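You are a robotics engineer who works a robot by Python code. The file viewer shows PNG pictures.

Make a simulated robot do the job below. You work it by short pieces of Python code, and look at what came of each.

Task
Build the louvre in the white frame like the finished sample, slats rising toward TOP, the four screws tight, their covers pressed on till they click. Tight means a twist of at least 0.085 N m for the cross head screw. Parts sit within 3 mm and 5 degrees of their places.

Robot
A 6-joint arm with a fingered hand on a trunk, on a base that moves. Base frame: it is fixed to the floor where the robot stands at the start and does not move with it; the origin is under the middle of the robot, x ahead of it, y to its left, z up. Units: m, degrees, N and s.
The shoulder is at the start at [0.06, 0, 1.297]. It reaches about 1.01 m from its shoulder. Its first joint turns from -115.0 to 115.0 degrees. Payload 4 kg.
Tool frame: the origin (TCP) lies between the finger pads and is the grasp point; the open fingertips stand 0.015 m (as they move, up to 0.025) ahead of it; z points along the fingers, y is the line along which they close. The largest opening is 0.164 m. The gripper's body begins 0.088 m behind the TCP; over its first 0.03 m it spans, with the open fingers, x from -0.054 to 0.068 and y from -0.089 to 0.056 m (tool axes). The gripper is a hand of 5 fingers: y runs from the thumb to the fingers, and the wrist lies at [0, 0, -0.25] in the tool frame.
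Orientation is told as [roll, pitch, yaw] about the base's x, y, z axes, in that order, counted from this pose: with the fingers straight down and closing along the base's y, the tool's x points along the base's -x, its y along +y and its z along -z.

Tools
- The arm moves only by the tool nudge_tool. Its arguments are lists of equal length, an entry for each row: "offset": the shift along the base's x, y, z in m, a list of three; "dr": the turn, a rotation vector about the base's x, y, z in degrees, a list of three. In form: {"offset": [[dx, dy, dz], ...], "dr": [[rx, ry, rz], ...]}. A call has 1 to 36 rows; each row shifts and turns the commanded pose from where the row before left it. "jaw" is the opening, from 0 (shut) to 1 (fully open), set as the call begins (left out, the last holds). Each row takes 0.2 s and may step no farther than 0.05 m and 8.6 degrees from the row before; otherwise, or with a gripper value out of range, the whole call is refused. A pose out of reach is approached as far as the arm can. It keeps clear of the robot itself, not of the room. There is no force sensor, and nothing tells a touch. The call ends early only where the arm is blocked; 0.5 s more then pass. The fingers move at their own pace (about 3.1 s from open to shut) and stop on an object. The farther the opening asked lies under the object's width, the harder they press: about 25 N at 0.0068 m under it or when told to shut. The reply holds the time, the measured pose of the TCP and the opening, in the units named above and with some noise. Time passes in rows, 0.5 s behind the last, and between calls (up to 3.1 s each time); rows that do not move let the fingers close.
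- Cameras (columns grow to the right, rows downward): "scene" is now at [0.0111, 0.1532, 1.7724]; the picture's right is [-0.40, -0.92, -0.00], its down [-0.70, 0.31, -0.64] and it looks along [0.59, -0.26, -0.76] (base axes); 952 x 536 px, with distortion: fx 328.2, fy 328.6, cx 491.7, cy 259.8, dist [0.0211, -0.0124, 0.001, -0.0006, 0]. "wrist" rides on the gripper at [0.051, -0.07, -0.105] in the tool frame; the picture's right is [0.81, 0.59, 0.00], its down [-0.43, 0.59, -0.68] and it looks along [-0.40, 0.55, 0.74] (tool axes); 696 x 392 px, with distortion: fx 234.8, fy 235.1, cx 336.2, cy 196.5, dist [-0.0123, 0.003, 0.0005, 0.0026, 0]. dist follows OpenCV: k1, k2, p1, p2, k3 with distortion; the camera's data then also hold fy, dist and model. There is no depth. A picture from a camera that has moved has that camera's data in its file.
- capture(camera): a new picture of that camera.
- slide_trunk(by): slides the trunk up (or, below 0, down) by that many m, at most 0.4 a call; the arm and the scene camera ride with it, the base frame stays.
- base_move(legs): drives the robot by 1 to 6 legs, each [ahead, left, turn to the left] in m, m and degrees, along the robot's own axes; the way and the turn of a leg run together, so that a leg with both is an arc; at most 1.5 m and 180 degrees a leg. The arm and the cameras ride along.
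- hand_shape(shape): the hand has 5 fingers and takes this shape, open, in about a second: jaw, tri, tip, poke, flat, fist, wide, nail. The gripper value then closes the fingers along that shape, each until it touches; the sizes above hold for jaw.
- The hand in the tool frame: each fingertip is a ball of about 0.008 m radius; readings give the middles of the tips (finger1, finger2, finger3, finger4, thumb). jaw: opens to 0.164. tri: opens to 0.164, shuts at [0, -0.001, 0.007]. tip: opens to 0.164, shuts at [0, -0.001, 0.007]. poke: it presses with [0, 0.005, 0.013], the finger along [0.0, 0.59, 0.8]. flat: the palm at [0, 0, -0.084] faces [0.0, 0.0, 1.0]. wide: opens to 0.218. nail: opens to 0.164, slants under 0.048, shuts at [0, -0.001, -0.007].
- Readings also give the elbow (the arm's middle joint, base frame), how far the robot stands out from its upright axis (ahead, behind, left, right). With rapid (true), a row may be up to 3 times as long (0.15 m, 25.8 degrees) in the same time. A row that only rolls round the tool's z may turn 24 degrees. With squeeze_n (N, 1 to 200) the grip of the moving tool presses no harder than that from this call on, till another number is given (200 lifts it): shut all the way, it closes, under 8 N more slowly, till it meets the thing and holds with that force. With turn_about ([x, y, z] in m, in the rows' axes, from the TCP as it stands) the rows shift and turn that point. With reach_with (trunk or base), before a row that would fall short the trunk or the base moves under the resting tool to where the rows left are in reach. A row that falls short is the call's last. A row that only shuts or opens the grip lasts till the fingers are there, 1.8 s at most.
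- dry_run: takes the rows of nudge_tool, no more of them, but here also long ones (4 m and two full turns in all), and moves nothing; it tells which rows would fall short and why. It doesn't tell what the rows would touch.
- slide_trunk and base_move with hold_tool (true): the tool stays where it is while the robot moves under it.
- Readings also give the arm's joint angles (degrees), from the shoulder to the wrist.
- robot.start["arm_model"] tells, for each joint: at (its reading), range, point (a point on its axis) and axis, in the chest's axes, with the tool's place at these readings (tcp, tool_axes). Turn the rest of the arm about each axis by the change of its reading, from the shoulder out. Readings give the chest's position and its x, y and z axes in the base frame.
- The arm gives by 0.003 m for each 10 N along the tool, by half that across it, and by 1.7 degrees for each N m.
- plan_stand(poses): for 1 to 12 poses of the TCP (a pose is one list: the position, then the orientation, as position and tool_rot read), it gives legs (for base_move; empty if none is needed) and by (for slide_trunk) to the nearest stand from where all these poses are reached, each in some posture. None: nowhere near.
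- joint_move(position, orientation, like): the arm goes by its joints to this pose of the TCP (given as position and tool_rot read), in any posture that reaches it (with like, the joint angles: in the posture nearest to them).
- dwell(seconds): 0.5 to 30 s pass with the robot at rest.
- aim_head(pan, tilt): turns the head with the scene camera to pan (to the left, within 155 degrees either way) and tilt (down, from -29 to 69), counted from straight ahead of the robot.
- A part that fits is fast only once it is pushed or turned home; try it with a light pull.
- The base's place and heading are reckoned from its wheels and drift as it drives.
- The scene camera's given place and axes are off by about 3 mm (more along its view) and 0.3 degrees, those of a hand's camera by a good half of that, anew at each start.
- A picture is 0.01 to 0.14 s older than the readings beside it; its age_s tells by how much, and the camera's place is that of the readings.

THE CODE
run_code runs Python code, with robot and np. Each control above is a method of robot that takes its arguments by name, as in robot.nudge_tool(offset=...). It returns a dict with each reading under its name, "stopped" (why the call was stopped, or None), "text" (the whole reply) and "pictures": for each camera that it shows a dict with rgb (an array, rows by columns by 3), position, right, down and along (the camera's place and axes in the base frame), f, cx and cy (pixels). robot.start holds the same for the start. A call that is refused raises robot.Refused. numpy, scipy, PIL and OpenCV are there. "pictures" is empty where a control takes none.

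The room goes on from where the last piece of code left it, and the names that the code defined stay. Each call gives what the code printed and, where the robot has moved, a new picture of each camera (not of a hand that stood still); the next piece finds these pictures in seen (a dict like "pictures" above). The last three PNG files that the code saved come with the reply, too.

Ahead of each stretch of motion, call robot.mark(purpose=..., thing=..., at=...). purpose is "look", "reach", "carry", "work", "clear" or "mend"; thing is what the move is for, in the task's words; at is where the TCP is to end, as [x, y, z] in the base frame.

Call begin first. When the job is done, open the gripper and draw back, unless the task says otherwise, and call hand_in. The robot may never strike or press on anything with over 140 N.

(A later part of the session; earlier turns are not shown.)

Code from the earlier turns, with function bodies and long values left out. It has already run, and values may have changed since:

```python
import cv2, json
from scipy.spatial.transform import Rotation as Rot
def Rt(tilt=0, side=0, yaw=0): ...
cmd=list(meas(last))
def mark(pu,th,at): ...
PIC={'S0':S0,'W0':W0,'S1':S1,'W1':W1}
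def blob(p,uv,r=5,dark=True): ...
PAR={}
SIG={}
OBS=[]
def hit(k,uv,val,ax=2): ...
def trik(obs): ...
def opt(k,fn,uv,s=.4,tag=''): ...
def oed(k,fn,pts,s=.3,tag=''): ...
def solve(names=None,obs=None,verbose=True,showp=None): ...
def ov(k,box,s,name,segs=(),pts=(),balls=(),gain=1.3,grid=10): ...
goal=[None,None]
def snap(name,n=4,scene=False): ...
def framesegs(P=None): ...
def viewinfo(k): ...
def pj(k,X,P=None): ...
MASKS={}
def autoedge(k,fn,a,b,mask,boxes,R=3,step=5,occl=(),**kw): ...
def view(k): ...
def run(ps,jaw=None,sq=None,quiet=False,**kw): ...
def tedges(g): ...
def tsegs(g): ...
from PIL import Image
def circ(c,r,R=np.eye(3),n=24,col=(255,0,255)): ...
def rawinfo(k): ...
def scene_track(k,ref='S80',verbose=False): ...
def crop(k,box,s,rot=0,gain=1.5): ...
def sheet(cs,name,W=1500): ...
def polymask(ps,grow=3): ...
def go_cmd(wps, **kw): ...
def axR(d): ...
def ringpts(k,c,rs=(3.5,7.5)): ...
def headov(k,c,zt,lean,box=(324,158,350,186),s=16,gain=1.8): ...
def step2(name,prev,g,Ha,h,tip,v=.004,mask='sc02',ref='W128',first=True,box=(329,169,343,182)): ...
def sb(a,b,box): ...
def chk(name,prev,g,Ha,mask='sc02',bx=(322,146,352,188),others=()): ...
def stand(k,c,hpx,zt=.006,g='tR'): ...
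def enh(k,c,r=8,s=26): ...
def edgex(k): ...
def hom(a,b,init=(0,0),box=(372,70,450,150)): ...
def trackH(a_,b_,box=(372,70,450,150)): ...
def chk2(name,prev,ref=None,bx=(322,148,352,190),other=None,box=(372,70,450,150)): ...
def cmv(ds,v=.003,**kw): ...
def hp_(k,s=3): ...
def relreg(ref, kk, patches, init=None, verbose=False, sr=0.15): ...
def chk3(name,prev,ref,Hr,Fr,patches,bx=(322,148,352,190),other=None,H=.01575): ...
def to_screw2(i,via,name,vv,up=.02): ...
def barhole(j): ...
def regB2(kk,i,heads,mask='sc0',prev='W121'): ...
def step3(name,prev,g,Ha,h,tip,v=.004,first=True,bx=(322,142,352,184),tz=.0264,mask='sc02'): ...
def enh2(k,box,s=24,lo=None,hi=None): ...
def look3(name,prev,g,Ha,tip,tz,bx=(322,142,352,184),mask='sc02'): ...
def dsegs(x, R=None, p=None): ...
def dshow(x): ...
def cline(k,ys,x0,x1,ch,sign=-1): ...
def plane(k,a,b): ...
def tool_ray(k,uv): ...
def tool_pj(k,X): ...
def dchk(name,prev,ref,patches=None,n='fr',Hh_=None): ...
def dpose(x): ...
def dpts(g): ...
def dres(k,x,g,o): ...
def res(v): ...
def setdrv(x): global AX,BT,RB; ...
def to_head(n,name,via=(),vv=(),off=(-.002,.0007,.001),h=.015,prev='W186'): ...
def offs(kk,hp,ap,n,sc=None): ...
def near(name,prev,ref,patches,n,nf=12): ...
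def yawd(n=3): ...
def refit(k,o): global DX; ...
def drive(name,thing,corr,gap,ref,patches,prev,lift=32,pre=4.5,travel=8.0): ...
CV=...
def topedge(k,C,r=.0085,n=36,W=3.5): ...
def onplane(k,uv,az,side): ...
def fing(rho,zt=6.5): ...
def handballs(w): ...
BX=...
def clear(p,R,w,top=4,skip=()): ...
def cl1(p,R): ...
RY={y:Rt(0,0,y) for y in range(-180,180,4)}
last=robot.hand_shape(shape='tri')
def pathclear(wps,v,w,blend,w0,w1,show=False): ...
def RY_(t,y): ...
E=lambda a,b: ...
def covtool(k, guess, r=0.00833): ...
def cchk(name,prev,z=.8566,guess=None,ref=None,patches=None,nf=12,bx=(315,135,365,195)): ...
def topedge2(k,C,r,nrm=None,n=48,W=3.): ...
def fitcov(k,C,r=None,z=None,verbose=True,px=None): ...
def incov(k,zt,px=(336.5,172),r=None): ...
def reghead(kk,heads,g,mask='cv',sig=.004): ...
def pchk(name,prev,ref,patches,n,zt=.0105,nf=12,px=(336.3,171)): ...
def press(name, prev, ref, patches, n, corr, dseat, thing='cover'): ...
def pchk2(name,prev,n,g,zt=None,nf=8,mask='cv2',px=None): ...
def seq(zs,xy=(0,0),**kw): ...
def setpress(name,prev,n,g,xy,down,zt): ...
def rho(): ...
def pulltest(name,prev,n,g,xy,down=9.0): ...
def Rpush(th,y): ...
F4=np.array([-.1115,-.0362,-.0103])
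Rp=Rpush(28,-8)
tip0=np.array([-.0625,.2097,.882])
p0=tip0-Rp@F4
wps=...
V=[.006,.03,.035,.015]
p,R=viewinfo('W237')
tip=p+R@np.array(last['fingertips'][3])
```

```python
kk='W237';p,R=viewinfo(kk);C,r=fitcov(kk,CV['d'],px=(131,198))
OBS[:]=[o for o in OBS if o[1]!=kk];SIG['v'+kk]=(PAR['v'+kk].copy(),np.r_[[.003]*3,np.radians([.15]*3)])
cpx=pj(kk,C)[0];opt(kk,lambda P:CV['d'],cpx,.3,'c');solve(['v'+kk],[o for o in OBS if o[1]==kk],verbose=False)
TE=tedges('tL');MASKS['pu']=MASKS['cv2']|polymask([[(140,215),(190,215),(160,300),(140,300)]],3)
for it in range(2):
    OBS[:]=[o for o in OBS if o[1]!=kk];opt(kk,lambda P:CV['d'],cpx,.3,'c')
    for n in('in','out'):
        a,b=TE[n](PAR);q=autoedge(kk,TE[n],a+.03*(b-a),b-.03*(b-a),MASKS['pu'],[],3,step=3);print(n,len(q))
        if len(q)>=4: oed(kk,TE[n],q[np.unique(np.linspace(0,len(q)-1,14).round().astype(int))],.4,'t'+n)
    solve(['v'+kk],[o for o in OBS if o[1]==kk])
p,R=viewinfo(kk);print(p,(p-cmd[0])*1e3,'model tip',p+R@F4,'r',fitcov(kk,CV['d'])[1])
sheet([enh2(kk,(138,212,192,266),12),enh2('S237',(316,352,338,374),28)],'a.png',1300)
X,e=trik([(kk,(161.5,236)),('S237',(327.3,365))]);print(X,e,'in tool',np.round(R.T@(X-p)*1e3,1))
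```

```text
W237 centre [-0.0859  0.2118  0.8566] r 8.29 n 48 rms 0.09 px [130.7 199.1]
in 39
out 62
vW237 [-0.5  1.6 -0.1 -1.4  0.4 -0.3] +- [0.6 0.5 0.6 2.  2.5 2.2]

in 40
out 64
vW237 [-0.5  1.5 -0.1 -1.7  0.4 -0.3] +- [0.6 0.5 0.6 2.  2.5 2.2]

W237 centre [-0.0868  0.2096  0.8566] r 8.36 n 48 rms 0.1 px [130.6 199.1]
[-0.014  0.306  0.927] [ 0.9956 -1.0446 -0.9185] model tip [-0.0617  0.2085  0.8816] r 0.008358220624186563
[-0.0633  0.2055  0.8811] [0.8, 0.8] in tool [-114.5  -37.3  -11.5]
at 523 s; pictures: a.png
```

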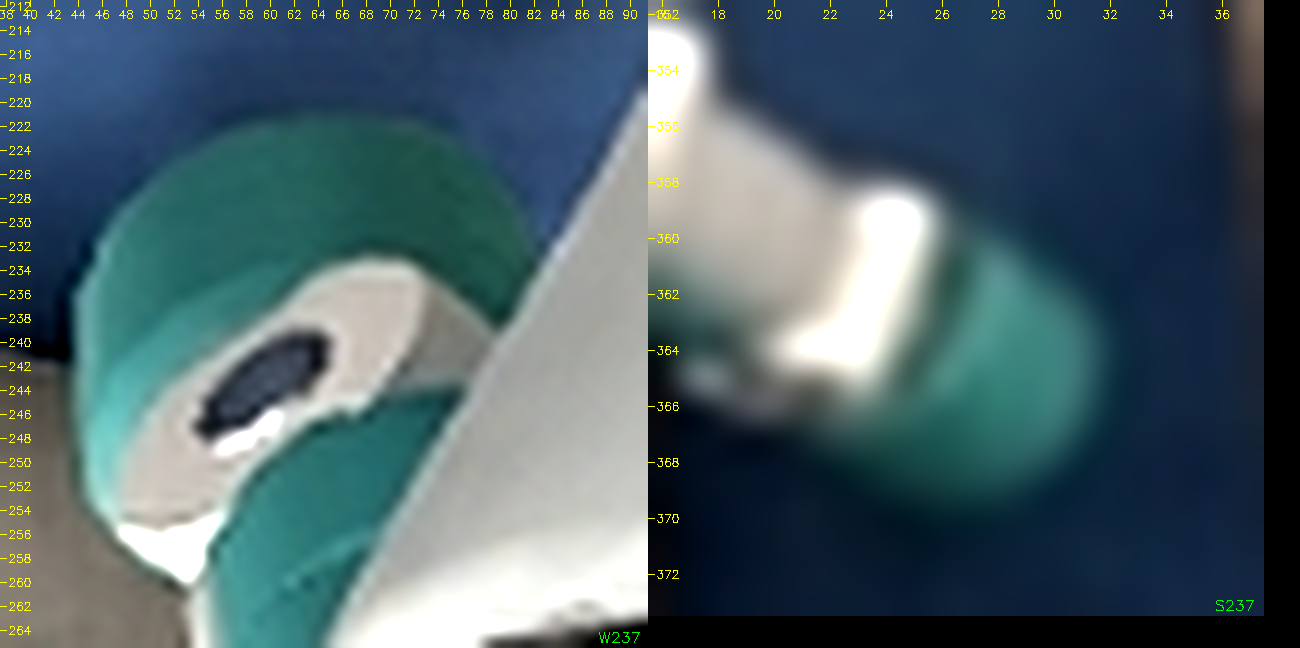

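```python
F4v=R.T@(np.array([-.0622,.2075,.8813])-p)
def dlook(name,prev,gpx=None):
    kk='W'+name;snap(name,10,scene=True);view(kk);PAR['v'+kk][:]=PAR['v'+prev];scene_track('S'+name);p,R=viewinfo(kk)
    tip=p+R@F4v;g=tip+[-.017,0,0];g[2]=.8566
    c=pj(kk,g)[0];im=PIC[kk]['rgb'].astype(float);x,y=int(c[0]),int(c[1]);sub=im[y-40:y+40,x-50:x+40];m=((sub.min(2)>75)&(np.ptp(sub,axis=2)<22)).astype(np.uint8)
    m=cv2.erode(m,np.ones((5,5)));nl,lab,st,ce=cv2.connectedComponentsWithStats(m);j=1+np.argmin([np.linalg.norm(ce[i]-[50,40])+(99 if st[i,4]<100 else 0) for i in range(1,nl)])
    C,r=fitcov(kk,g,px=gpx or ce[j]+[x-50,y-40]);print('t',last['clock'],'tip',np.round(tip,4),'f4',last['fingertips'][3],'cover-tip',np.round((C-tip)*1e3,1))
    s=pj('S'+name,C)[0];x,y=int(s[0]),int(s[1]);ov('S'+name,(x-25,y-25,x+25,y+25),12,'a.png',segs=circ(C,.0083),balls=[(tip,.01)]);a=np.array(Image.open('a.png'))
    ov(kk,(90,165,210,270),6,'a.png',segs=circ(C,r),balls=[(tip,.01)],gain=1.8);sheet([a,np.array(Image.open('a.png'))],'a.png',1330);return C,tip
mark('work','cover',cmd[0]+[-.033,.0018,-.0228])
cmv([(0,1.8,-12),(-2,0,-10.8),(-31,0,0)],v=[.012,.008,.007],blend=.3)
Cd,tip=dlook('238','W237')
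```

```text
S238 7 patches, rms 0.031
W238 centre [-0.1113  0.2054  0.8566] r 8.44 n 32 rms 0.07 px [137.1 228.8]
t 524.6 tip [-0.0961  0.2082  0.8592] f4 [-0.112, -0.0359, -0.0108] cover-tip [-15.3  -2.8  -2.6]
at 525 s; pictures: scene, wrist, a.png
```

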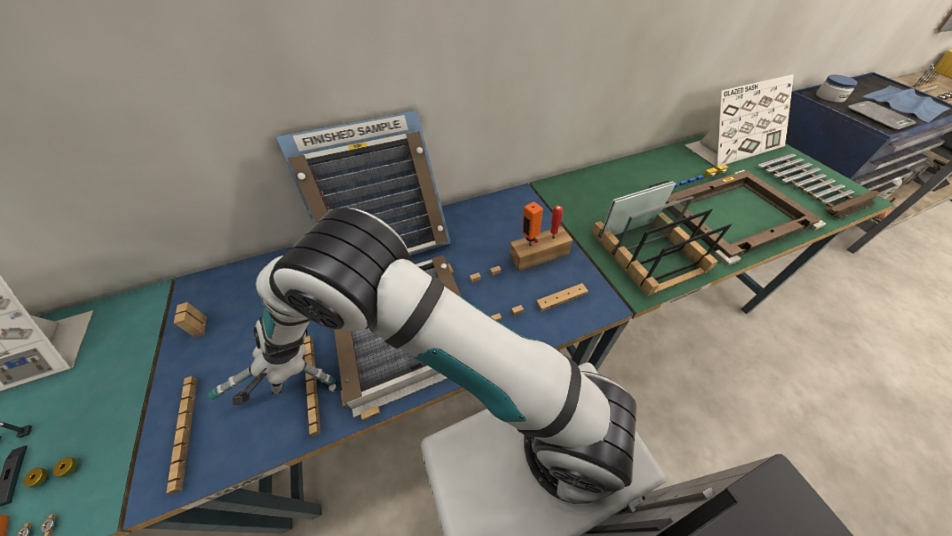

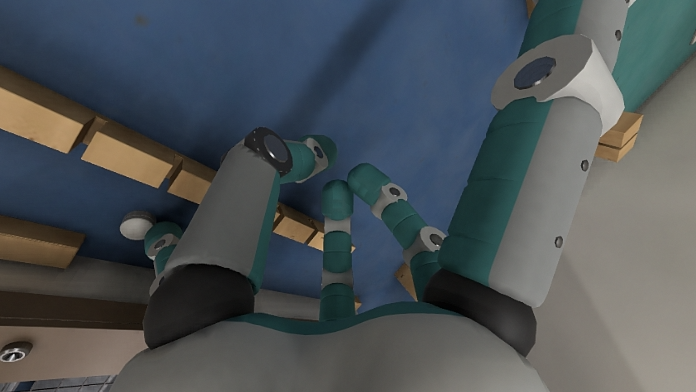

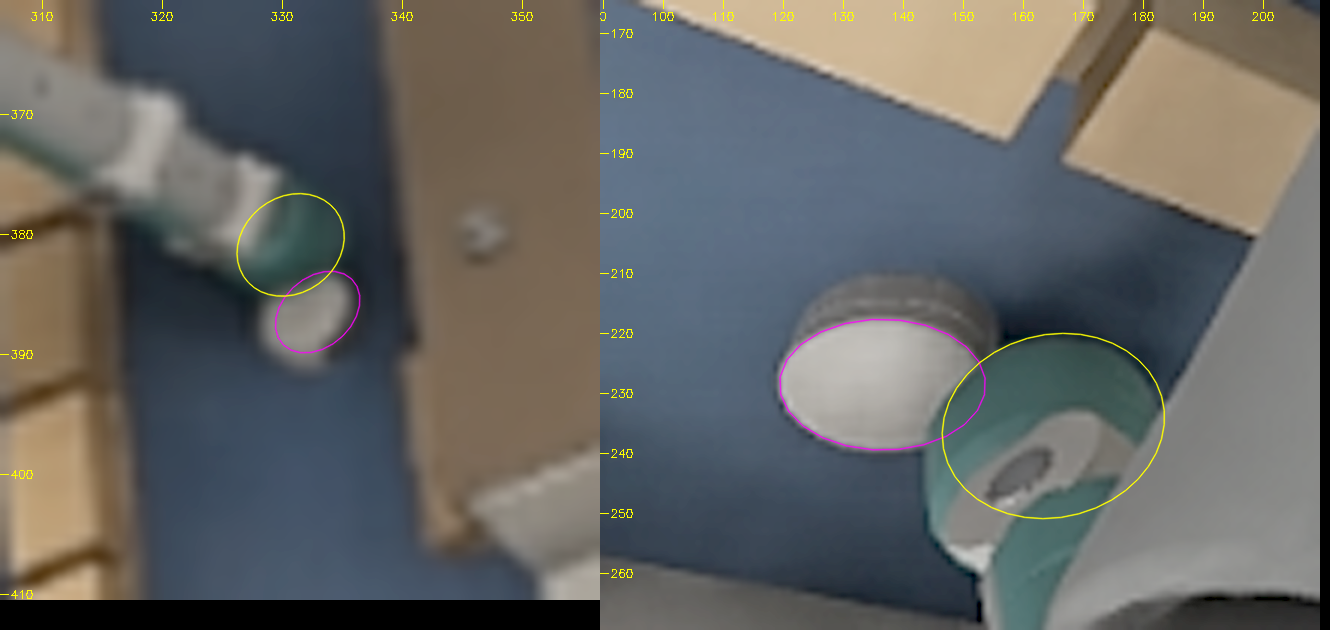

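```python
PTA=[(97,135,10,.869),(110,142,9,.869),(171,168,9,.869),(180,172,8,.869),(28,191,9,.861),(9,220,8,.861),(315,231,8,.869),(298,210,9,.869),(60,345,14,.895),(10,97,9,.869)]
p,R,m,rms=relreg('W237','W238',PTA,init='W237',verbose=True);print(p,(p-cmd[0])*1e3,rms)
C,r=fitcov('W238',Cd);tip=p+R@F4v;print('tip',tip,'cover-tip',np.round((C-tip)*1e3,1),'scene px',pj('S238',C),pj('S238',tip))
Image.fromarray(enh2('S238',(320,372,342,396),28)).save('a.png')
```

```text
W238 4 [(97, 135, 0.9, [-0.09000000357627869, 0.019999999552965164]), (110, 142, 0.97, [0.11999999731779099, -0.03999999910593033]), (9, 220, 0.94, [-0.019999999552965164, -0.019999999552965164]), (10, 97, 0.97, [0.009999999776482582, 0.05999999865889549])]
[-0.0468  0.3086  0.9034] [ 1.2185 -0.2644 -1.6919] 0.09
W238 centre [-0.1102  0.2082  0.8566] r 8.37 n 32 rms 0.07 px [137.1 228.9]
tip [-0.0948  0.21    0.8578] cover-tip [-15.5  -1.7  -1.2] scene px [[331.7478 386.5416]] [[330.1848 380.9042]]
at 525 s; pictures: a.png
```

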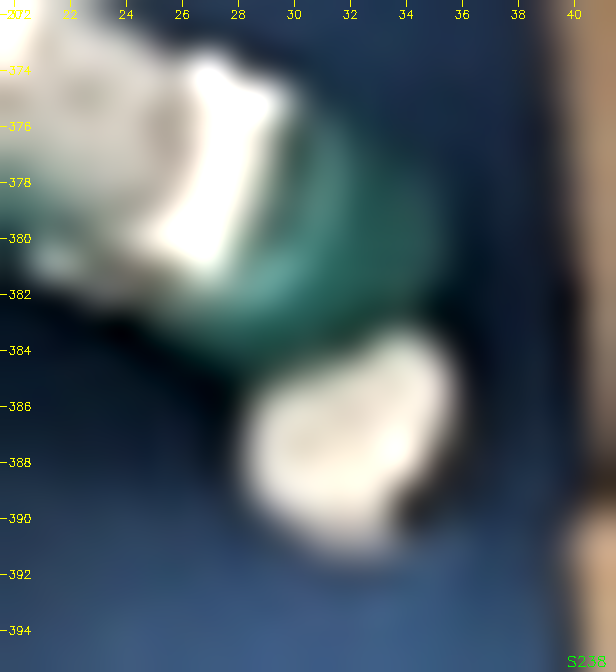

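```python
def dlook2(name,prev,patches_prev):
    kk='W'+name;snap(name,10,scene=True);scene_track('S'+name);p,R,m,rms=relreg(prev,kk,patches_prev,init=prev);print('reg',p,np.round((p-cmd[0])*1e3,1),m,rms)
    tip=p+R@F4v;g=tip+[-.0155,0,0];g[2]=.8566
    c=pj(kk,g)[0];im=PIC[kk]['rgb'].astype(float);x,y=int(c[0]),int(c[1]);sub=im[y-30:y+30,x-45:x+30];m=((sub.min(2)>75)&(np.ptp(sub,axis=2)<22)).astype(np.uint8)
    m=cv2.erode(m,np.ones((5,5)));nl,lab,st,ce=cv2.connectedComponentsWithStats(m);j=1+np.argmin([np.linalg.norm(ce[i]-[45,30])+(99 if st[i,4]<100 else 0) for i in range(1,nl)])
    C,r=fitcov(kk,g,px=ce[j]+[x-45+1,y-30]);print('t',last['clock'],'tip',np.round(tip,4),'f4',last['fingertips'][3],'cover-tip',np.round((C-tip)*1e3,1))
    s=pj('S'+name,C)[0];x,y=int(s[0]),int(s[1]);ov('S'+name,(x-25,y-25,x+25,y+25),12,'a.png',segs=circ(C,.0083),balls=[(tip,.01)]);a=np.array(Image.open('a.png'))
    ov(kk,(0,60,330,392),1.8,'a.png',segs=circ(C,r),balls=[(tip,.01)],gain=1.6,grid=50);sheet([a,np.array(Image.open('a.png'))],'a.png',1200);return C,tip
PTB=[(73,153,10,.869),(83,159,9,.869),(157,186,9,.869),(168,190,8,.869),(82,234,9,.861),(69,267,8,.861),(13,353,11,.902),(97,119,9,.865),(182,157,8,.865),(300,235,9,.869),(110,380,10,.897)]
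mark('work','cover',cmd[0]+[-.030,-.0026,0])
c=cmd[0].copy();ps=[(c+np.array(d)*1e-3,cmd[1].copy()) for d in[(.5,-2.6,.4),(-3,-2.6,.4),(-10,-2.6,.4),(-18,-2.6,.4),(-26,-2.6,.4),(-30,-2.6,.4)]];goal[0]=ps[-1][0].copy();run(ps,quiet=True)
Cd,tip=dlook2('239','W238',PTB)
```

```text
S239 5 patches, rms 0.021
reg [-0.0768  0.3063  0.9034] [ 1.3 -0.  -2.1] 4 0.34
W239 centre [-0.1403  0.2087  0.8566] r 8.37 n 27 rms 0.06 px [139.6 224.7]
t 526.0 tip [-0.1248  0.2074  0.8583] f4 [-0.112, -0.0359, -0.0108] cover-tip [-15.5   1.3  -1.7]
at 526 s; pictures: scene, wrist, a.png
```

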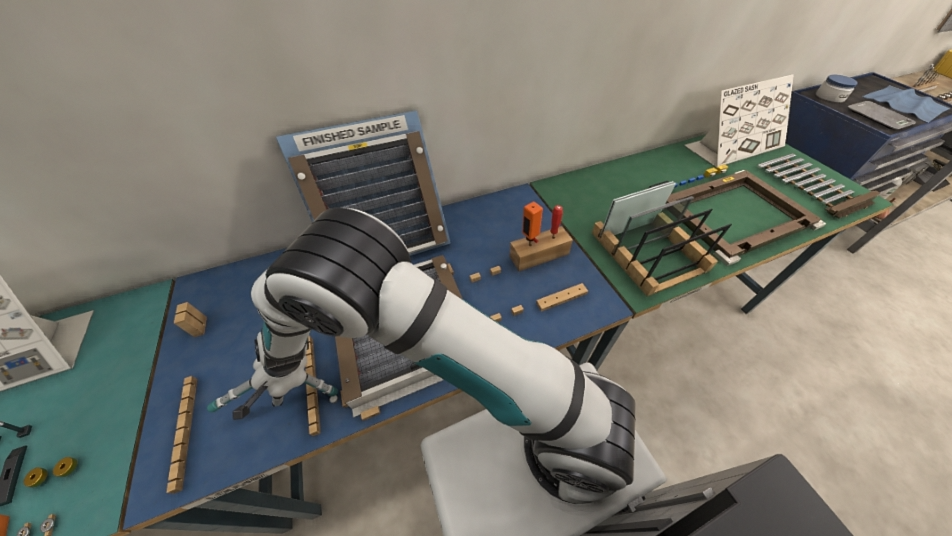

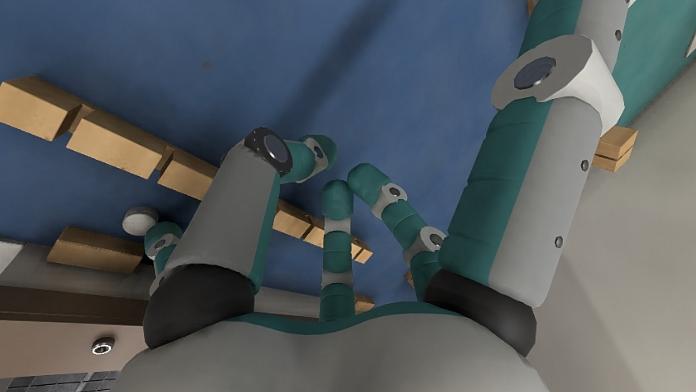

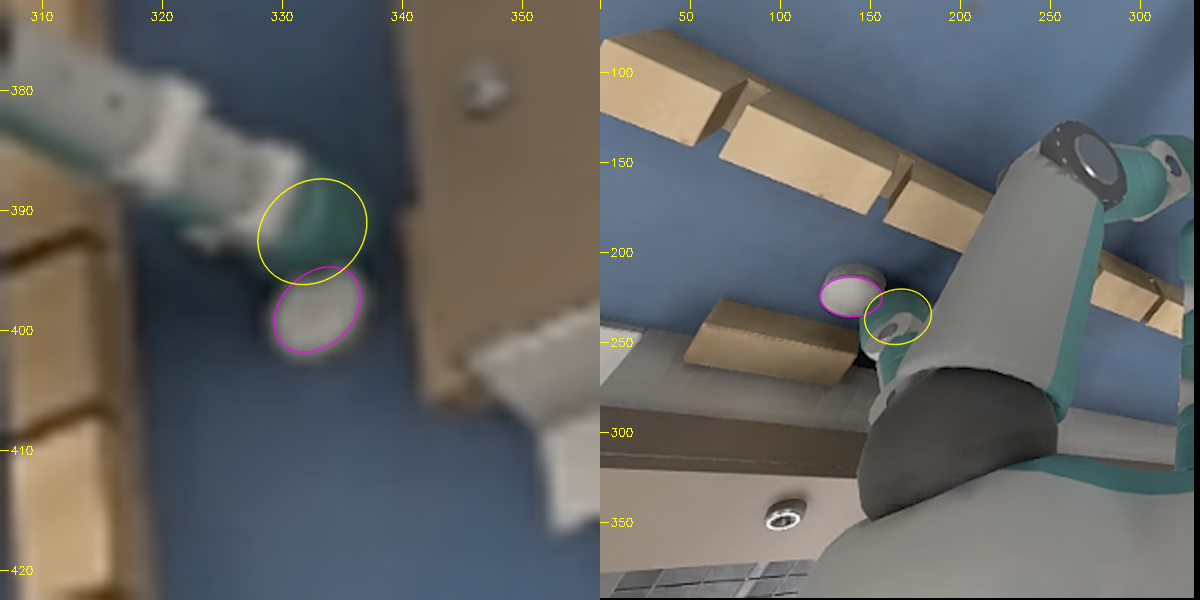

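```python
PTC=[(52,140,10,.869),(66,147,9,.869),(147,178,9,.869),(158,182,8,.869),(68,227,9,.861),(48,259,8,.861),(131,273,8,.861),(102,347,11,.902),(77,104,9,.865),(171,147,8,.865),(36,77,8,.85),(22,245,8,.85),(205,66,7,.848)]
mark('work','cover',cmd[0]+[-.032,0,0])
cmv([(-32,.1,0)],v=.008)
Cd,tip=dlook2('240','W239',PTC)
```

```text
S240 6 patches, rms 0.032
reg [-0.1088  0.3064  0.904 ] [ 1.2 -0.  -1.6] 6 0.49
W240 centre [-0.1722  0.2111  0.8566] r 8.38 n 31 rms 0.09 px [142.  221.6]
t 527.6 tip [-0.157   0.2075  0.8588] f4 [-0.112, -0.0359, -0.0108] cover-tip [-15.2   3.5  -2.2]
at 528 s; pictures: scene, wrist, a.png
```

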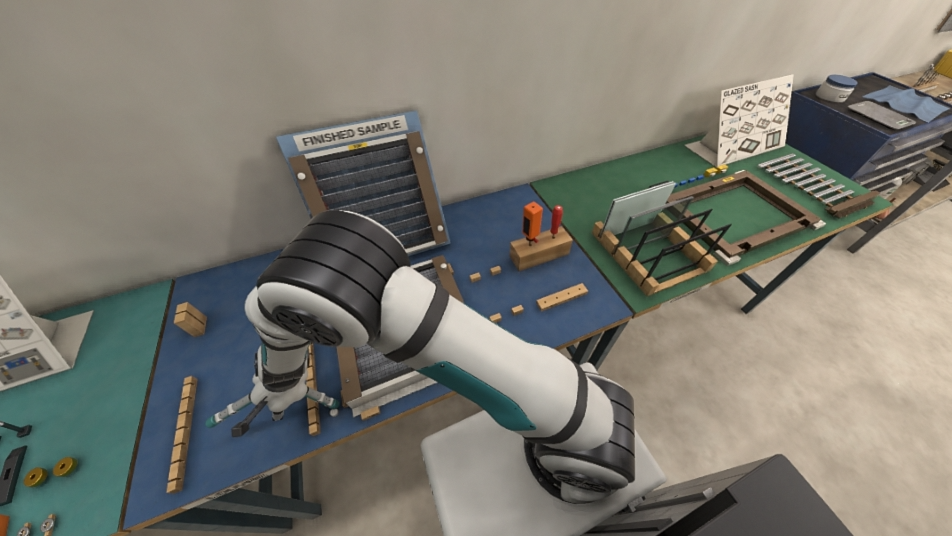

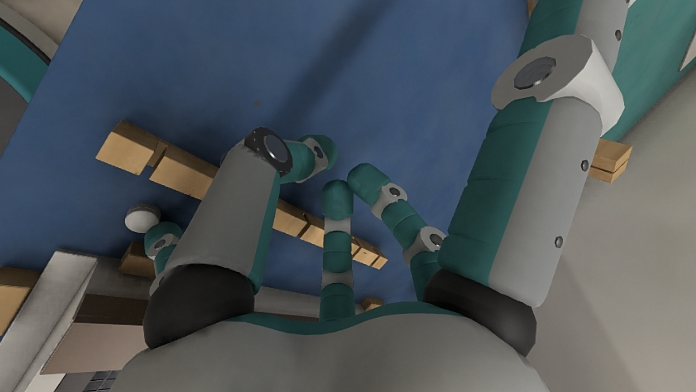

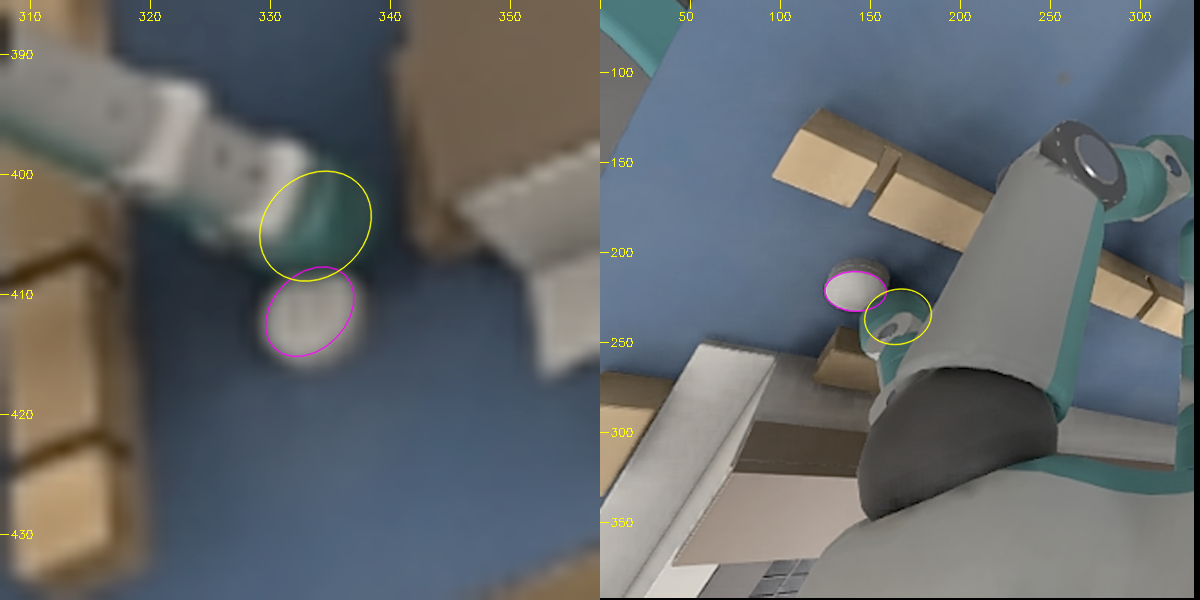

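```python
PTD=[(97,157,10,.869),(139,174,8,.869),(150,180,8,.869),(123,121,8,.85),(163,142,8,.865),(57,251,9,.85),(96,258,8,.85),(40,268,9,.861),(75,322,9,.899),(85,295,8,.882),(257,103,7,.848),(380,262,9,.869)]
mark('work','cover',cmd[0]+[-.030,.0027,0])
c=cmd[0].copy();ps=[(c+np.array(d)*1e-3,cmd[1].copy()) for d in[(.8,2.7,0),(-3,2.7,0),(-10,2.7,0),(-17,2.7,0),(-23,2.7,0),(-28,2.7,0),(-30,2.7,0)]];goal[0]=ps[-1][0].copy();run(ps,quiet=True)
Cd,tip=dlook2('241','W240',PTD)
Bl,N=handballs(.0215)
res_=sorted(((cl1(np.array([Cd[0],Cd[1],.866]),R),y) for y,R in RY.items()),key=lambda a:-a[0][0]);print([(round(float(a[0][0])*1e3,1),)+a[0][1:]+(a[1],) for a in res_[:6]])
```

```text
S241 7 patches, rms 0.055
reg [-0.1394  0.3088  0.9041] [ 0.6 -0.3 -1.4] 5 0.25
W241 centre [-0.2031  0.2133  0.8566] r 8.37 n 31 rms 0.1 px [141.4 222.1]
t 530.0 tip [-0.1878  0.2102  0.8587] f4 [-0.112, -0.0359, -0.0108] cover-tip [-15.4   3.1  -2.1]
[(8.3, 'frame', 'f3', -52), (7.6, 'rail', 'th', -56), (7.6, 'rail', 'f3', 160), (7.4, 'frame', 'f1', 164), (5.6, 'rail', 'th', -60), (5.6, 'rail', 'f3', 156)]
at 530 s; pictures: scene, wrist, a.png
```

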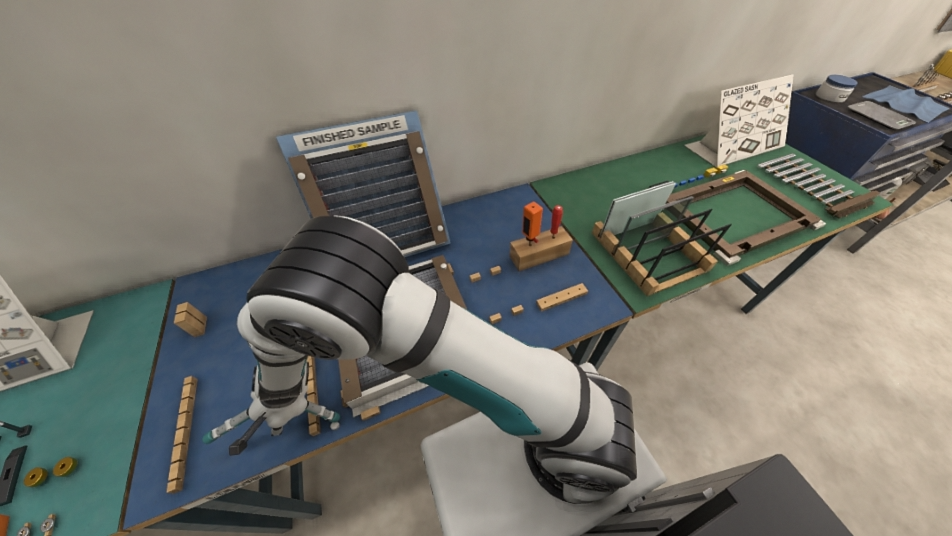

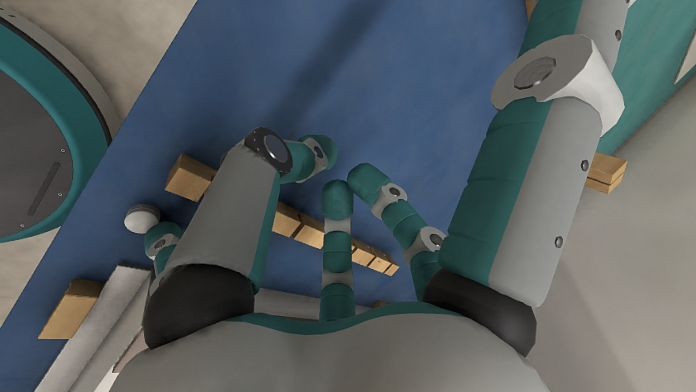

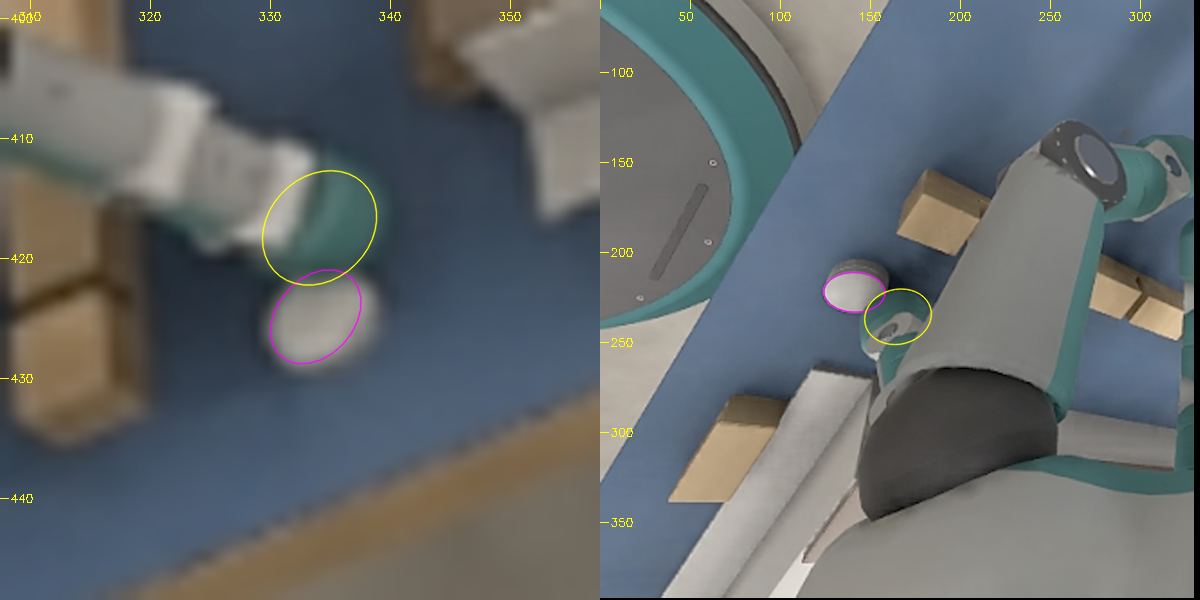

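```python
snap('242',4,scene=True)
Image.fromarray(np.clip(PIC['W242']['rgb'],0,255).astype(np.uint8)).resize((1392,784),Image.LANCZOS).save('w.png')
Image.fromarray(np.clip(PIC['S242']['rgb'],0,255).astype(np.uint8)).resize((1904,1072),Image.LANCZOS).save('s.png')
```

```text
at 530 s; pictures: w.png, s.png
```

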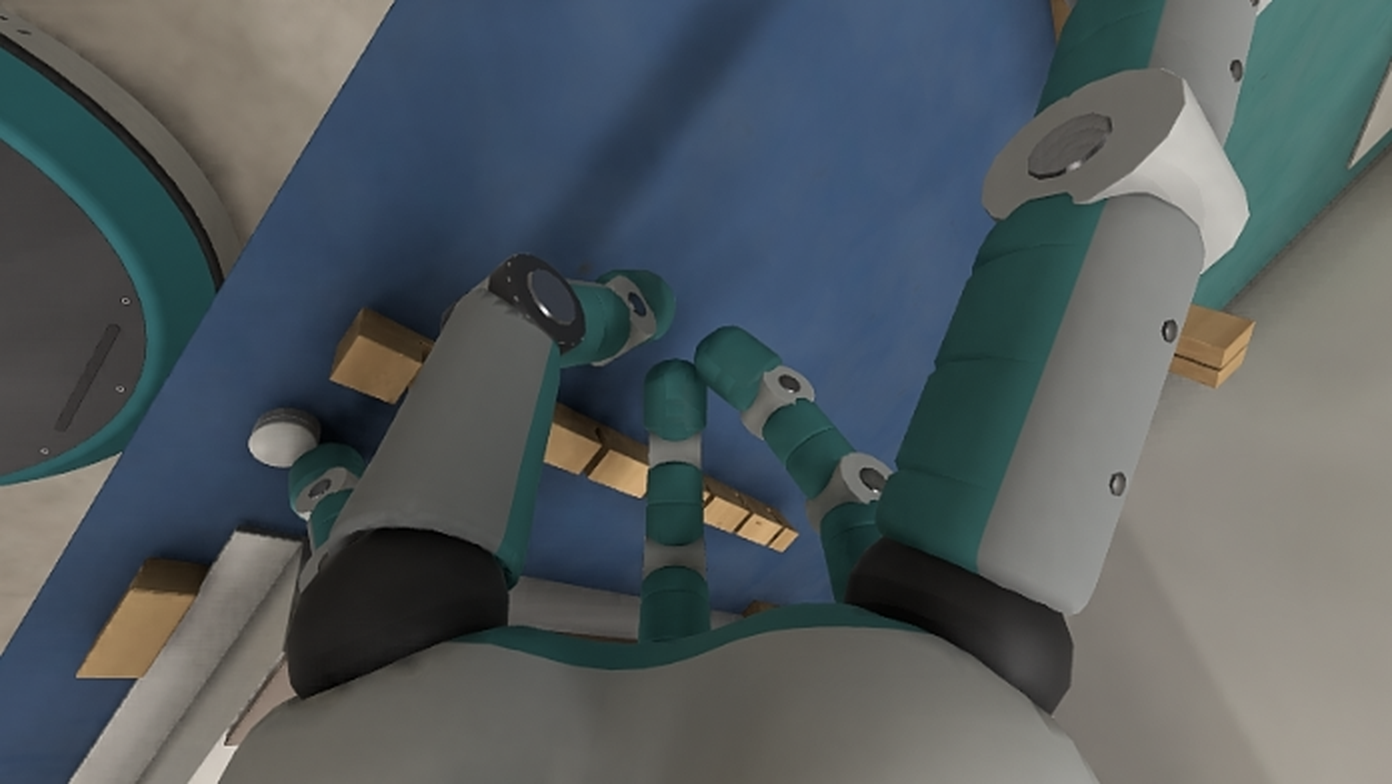

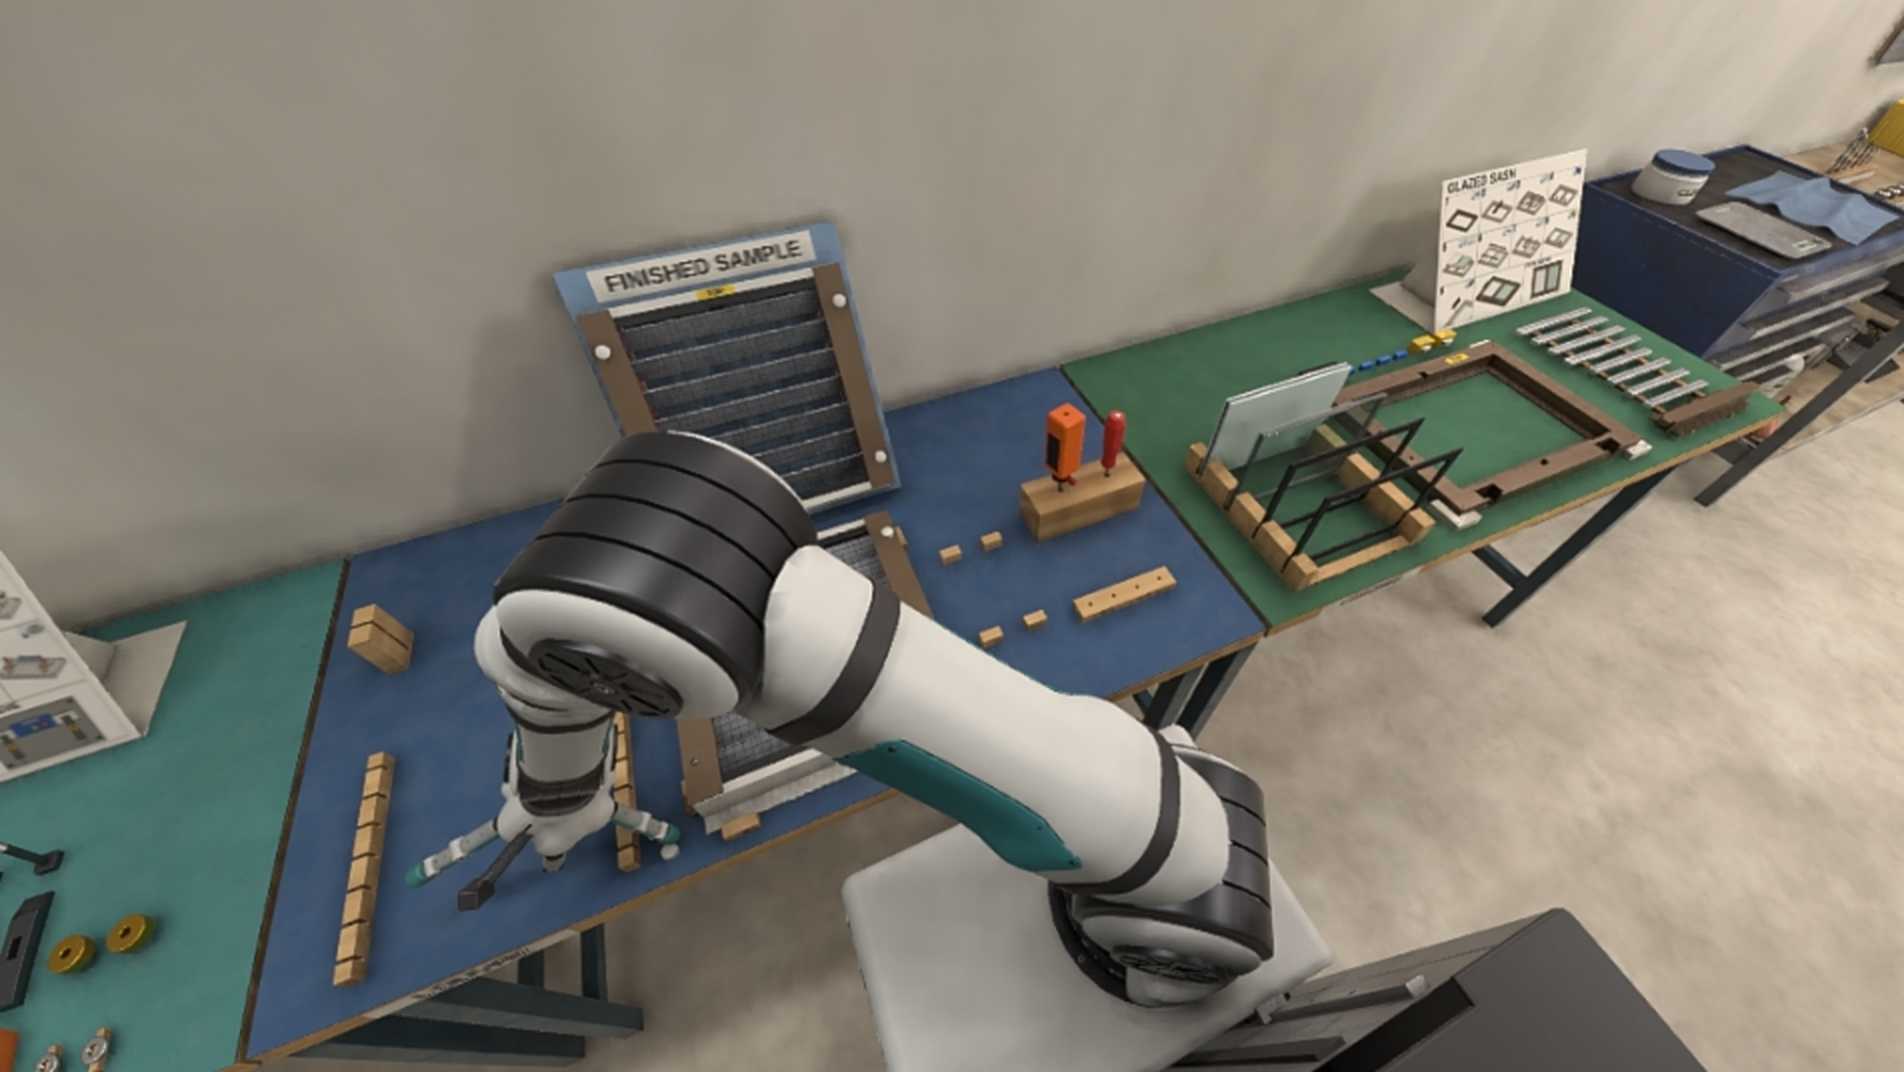

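```python
CV['d']=np.array(Cd)
c0,R0=cmd[0].copy(),cmd[1].copy()
Rg=Rt(0,0,-53)
hov=np.array([Cd[0]-.0006,Cd[1]+.0003,.903])
wps=[(c0+[.004,0,.003],R0),(c0+[.006,0,.035],R0),(np.r_[hov[:2],.935],Rg),(hov,Rg)]
ps=pathclear(wps,[.008,.02,.03,.02],8,.5,.013,.022)
for p,R in ps:
    f4=p+R@np.array([-0.112,-0.0359,-0.0108]);f1=p+R@np.array([0.1132,-0.0363,-0.0115])
    print(np.round(p,3),'f4',np.round(f4,3),'f1',np.round(f1,3),clear(p,R,.022,2))
for y in(-48,-50,-53,-56,-60):print(y,clear(np.r_[Cd[:2],.865],Rt(0,0,y),.022,3))
```

```text
12 rows; worst [(15.5, 'frame', 'f3', 11), (17.3, 'stop', 'f4', 0), (19.5, 'frame', 'f3', 10)]
every row is in reach
fingertips at the last pose, as now bent (base frame): [[0.564, 0.02, 0.913], [0.501, -0.076, 0.896], [0.487, -0.085, 0.896], [0.372, -0.099, 0.914], [0.48, -0.058, 0.895]]
[-0.137  0.309  0.909] f4 [-0.185  0.211  0.863] f1 [-0.164  0.411  0.964] [(17.3, 'stop', 'f4'), (20.9, 'rail', 'f4')]
[-0.135  0.309  0.924] f4 [-0.183  0.211  0.879] f1 [-0.162  0.411  0.98 ] [(22.3, 'stop', 'f4'), (25.3, 'rail', 'f4')]
[-0.136  0.306  0.939] f4 [-0.187  0.209  0.895] f1 [-0.16   0.409  0.993] [(26.2, 'frame', 'f4'), (34.1, 'stop', 'f4')]
[-0.145  0.293  0.94 ] f4 [-0.208  0.2    0.903] f1 [-0.156  0.401  0.991] [(27.8, 'frame', 'f4'), (46.0, 'sill', 'f4')]
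[-0.155  0.28   0.939] f4 [-0.23   0.192  0.91 ] f1 [-0.151  0.39   0.985] [(42.5, 'frame', 'f4'), (51.3, 'rail', 'f3')]
[-0.166  0.266  0.938] f4 [-0.25   0.186  0.917] f1 [-0.147  0.377  0.978] [(50.5, 'rail', 'f3'), (61.4, 'frame', 'f4')]
[-0.176  0.252  0.937] f4 [-0.269  0.182  0.925] f1 [-0.143  0.362  0.971] [(50.8, 'rail', 'f3'), (53.2, 'frame', 'f3')]
[-0.186  0.238  0.936] f4 [-0.287  0.178  0.933] f1 [-0.139  0.345  0.962] [(43.6, 'frame', 'f3'), (50.9, 'rail', 'th')]
[-0.196  0.225  0.936] f4 [-0.303  0.176  0.94 ] f1 [-0.137  0.327  0.954] [(35.3, 'frame', 'f3'), (50.8, 'rail', 'th')]
[-0.203  0.215  0.93 ] f4 [-0.314  0.175  0.94 ] f1 [-0.135  0.312  0.942] [(29.0, 'frame', 'f3'), (48.1, 'rail', 'th')]
[-0.204  0.214  0.912] f4 [-0.315  0.175  0.923] f1 [-0.135  0.311  0.924] [(19.5, 'frame', 'f3'), (32.4, 'rail', 'th')]
[-0.204  0.214  0.903] f4 [-0.315  0.175  0.914] f1 [-0.135  0.311  0.914] [(15.5, 'frame', 'f3'), (24.5, 'rail', 'th')]
-48 [(4.7, 'frame', 'f3'), (7.9, 'sill', 'f3'), (10.1, 'stop', 'f2')]
-50 [(6.5, 'frame', 'f3'), (8.1, 'sill', 'f3'), (9.3, 'stop', 'f2')]
-53 [(8.2, 'stop', 'f2'), (8.5, 'sill', 'f3'), (9.0, 'rail', 'th')]
-56 [(7.3, 'stop', 'f2'), (7.6, 'rail', 'th'), (9.1, 'sill', 'f3')]
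-60 [(5.6, 'rail', 'th'), (6.1, 'stop', 'f2'), (7.1, 'frame', 'f2')]
at 530 s; pictures: scene, wrist
```

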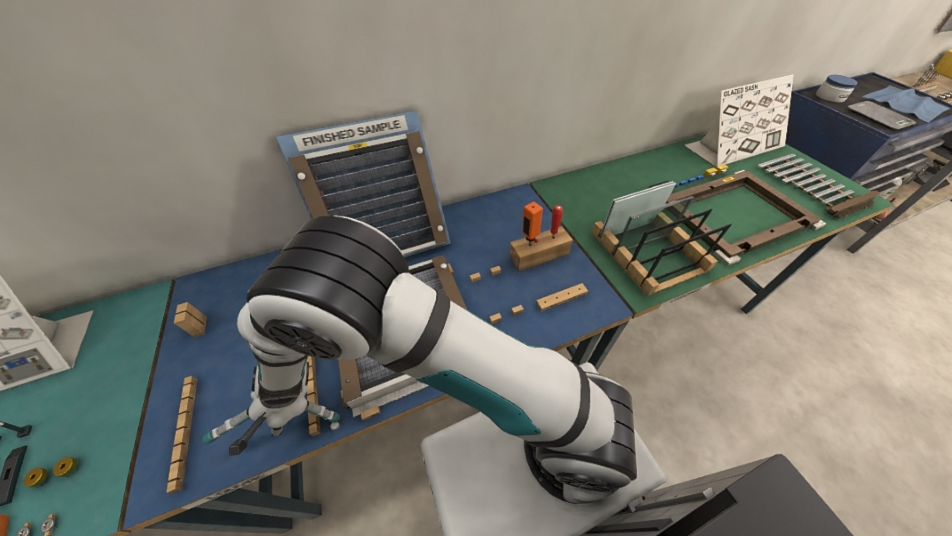

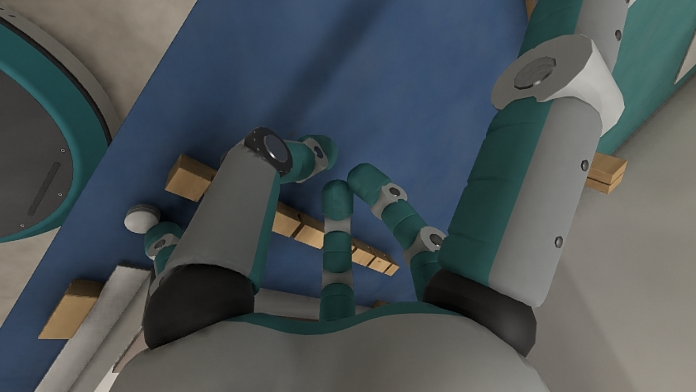

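```python
mark('reach','cover',np.r_[Cd[:2],.866])
go_cmd(wps,v=[.008,.02,.03,.02],w=8,blend=.5,jaw=.022/.164,sq=25)
snap('243',6,scene=True);view('W243')
print(last['gripper_width'],rawinfo('W243')[0],cmd[0])
C,r=fitcov('W243',Cd)
ov('W243',(260,120,460,300),5,'t.png',segs=circ(C,.0083,col=(0,255,0))+framesegs(),gain=1.5)
```

```text
0.0224 [-0.2058  0.2127  0.9021] [-0.2037  0.2136  0.903 ]
W243 centre [-0.2054  0.2136  0.8566] r 8.38 n 35 rms 0.09 px [337.6 141.1]
at 533 s; pictures: scene, wrist, t.png
```

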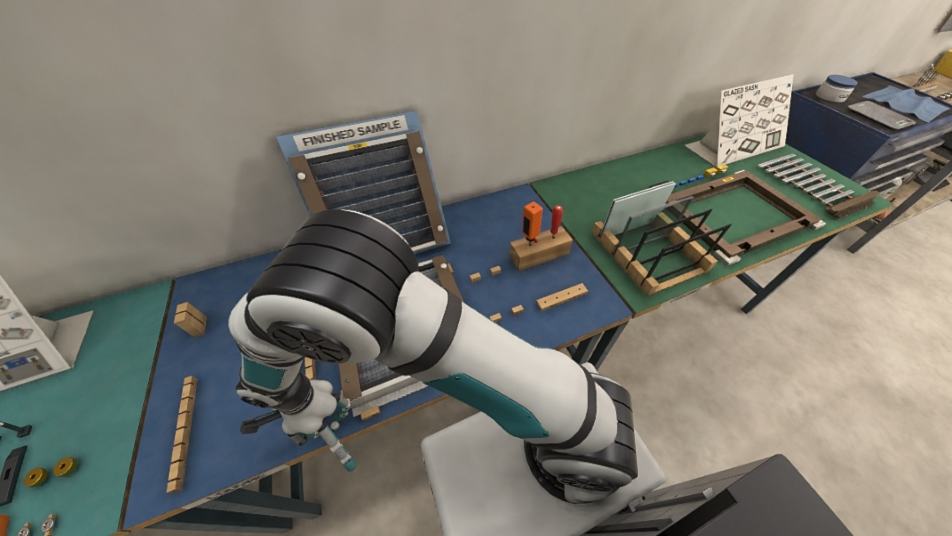

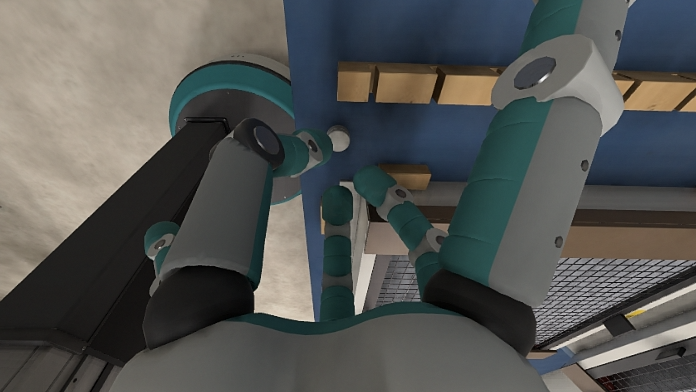

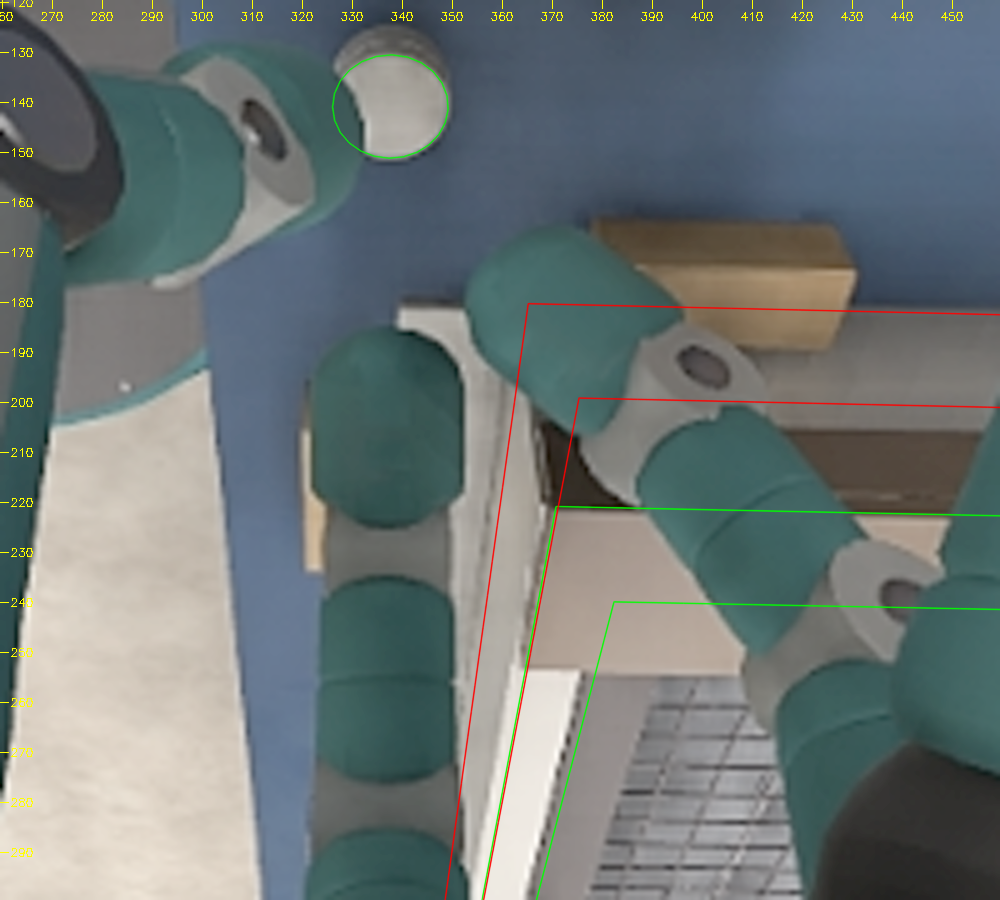

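```python
p,R=viewinfo('W243')
X=hit('W243',(336.8,173),p[2]-.009);print('pinch centre in tool',np.round(R.T@(X-p)*1e3,2),'world',np.round(X,4),'cover',np.round(C,4),'shift',np.round((C-X)[:2]*1e3,2))
print(np.round(R,3), np.round(np.array(last['fingertips'])*1e3,1))
for k in ['W230','W231','W232','W233','W234']:
    w=PIC[k];print(k,np.round(w['cmd'][0],4),np.round(rawinfo(k)[0],4),w['reading']['gripper_width'])
```

```text
pinch centre in tool [-0.07  0.1   9.  ] world [-0.2058  0.2126  0.8931] cover [-0.2054  0.2136  0.8566] shift [0.42 0.98]
[[ 0.797  0.604 -0.002]
 [ 0.604 -0.797  0.001]
 [-0.001 -0.002 -1.   ]] [[ 113.2  -36.3  -11.5]
 [  10.9   14.8    6.5]
 [ -11.1   15.7    5.5]
 [-112.   -35.9  -10.8]
 [  -0.4  -18.5    6.2]]
W230 [-0.0214 -0.4071  0.866 ] [-0.0204 -0.4062  0.8673] 0.0219
W231 [-0.0212 -0.4057  0.8646] [-0.0213 -0.4062  0.8655] 0.0189
W232 [-0.0222 -0.4057  0.8806] [-0.0217 -0.4043  0.8805] 0.0185
W233 [0.1083 0.1595 0.962 ] [0.1101 0.1597 0.9605] 0.0185
W234 [0.1058 0.1607 0.9256] [0.1078 0.1598 0.9243] 0.0185
at 533 s; pictures: none, as the robot has not moved
```

```python
cmv([(.5,.9,-12),(0,0,-24.5)],v=[.014,.009],blend=.5)
snap('244',6);view('W244');p,R=viewinfo('W244')
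print(last['gripper_width'],rawinfo('W244')[0],cmd[0])
C,r=fitcov('W244',np.r_[C[:2],.8566]);print('tool',np.round(R.T@(C-p)*1e3,2))
ov('W244',(290,130,390,220),9,'t.png',segs=circ(C,.0083,col=(0,255,0)),gain=1.8)
```

```text
0.0224 [-0.2041  0.2146  0.8669] [-0.2032  0.2145  0.8665]
W244 centre [-0.2044  0.2131  0.8566] r 8.44 n 42 rms 0.15 px [336.3 173.6]
tool [-1.14  1.09 10.27]
at 534 s; pictures: scene, wrist, t.png
```

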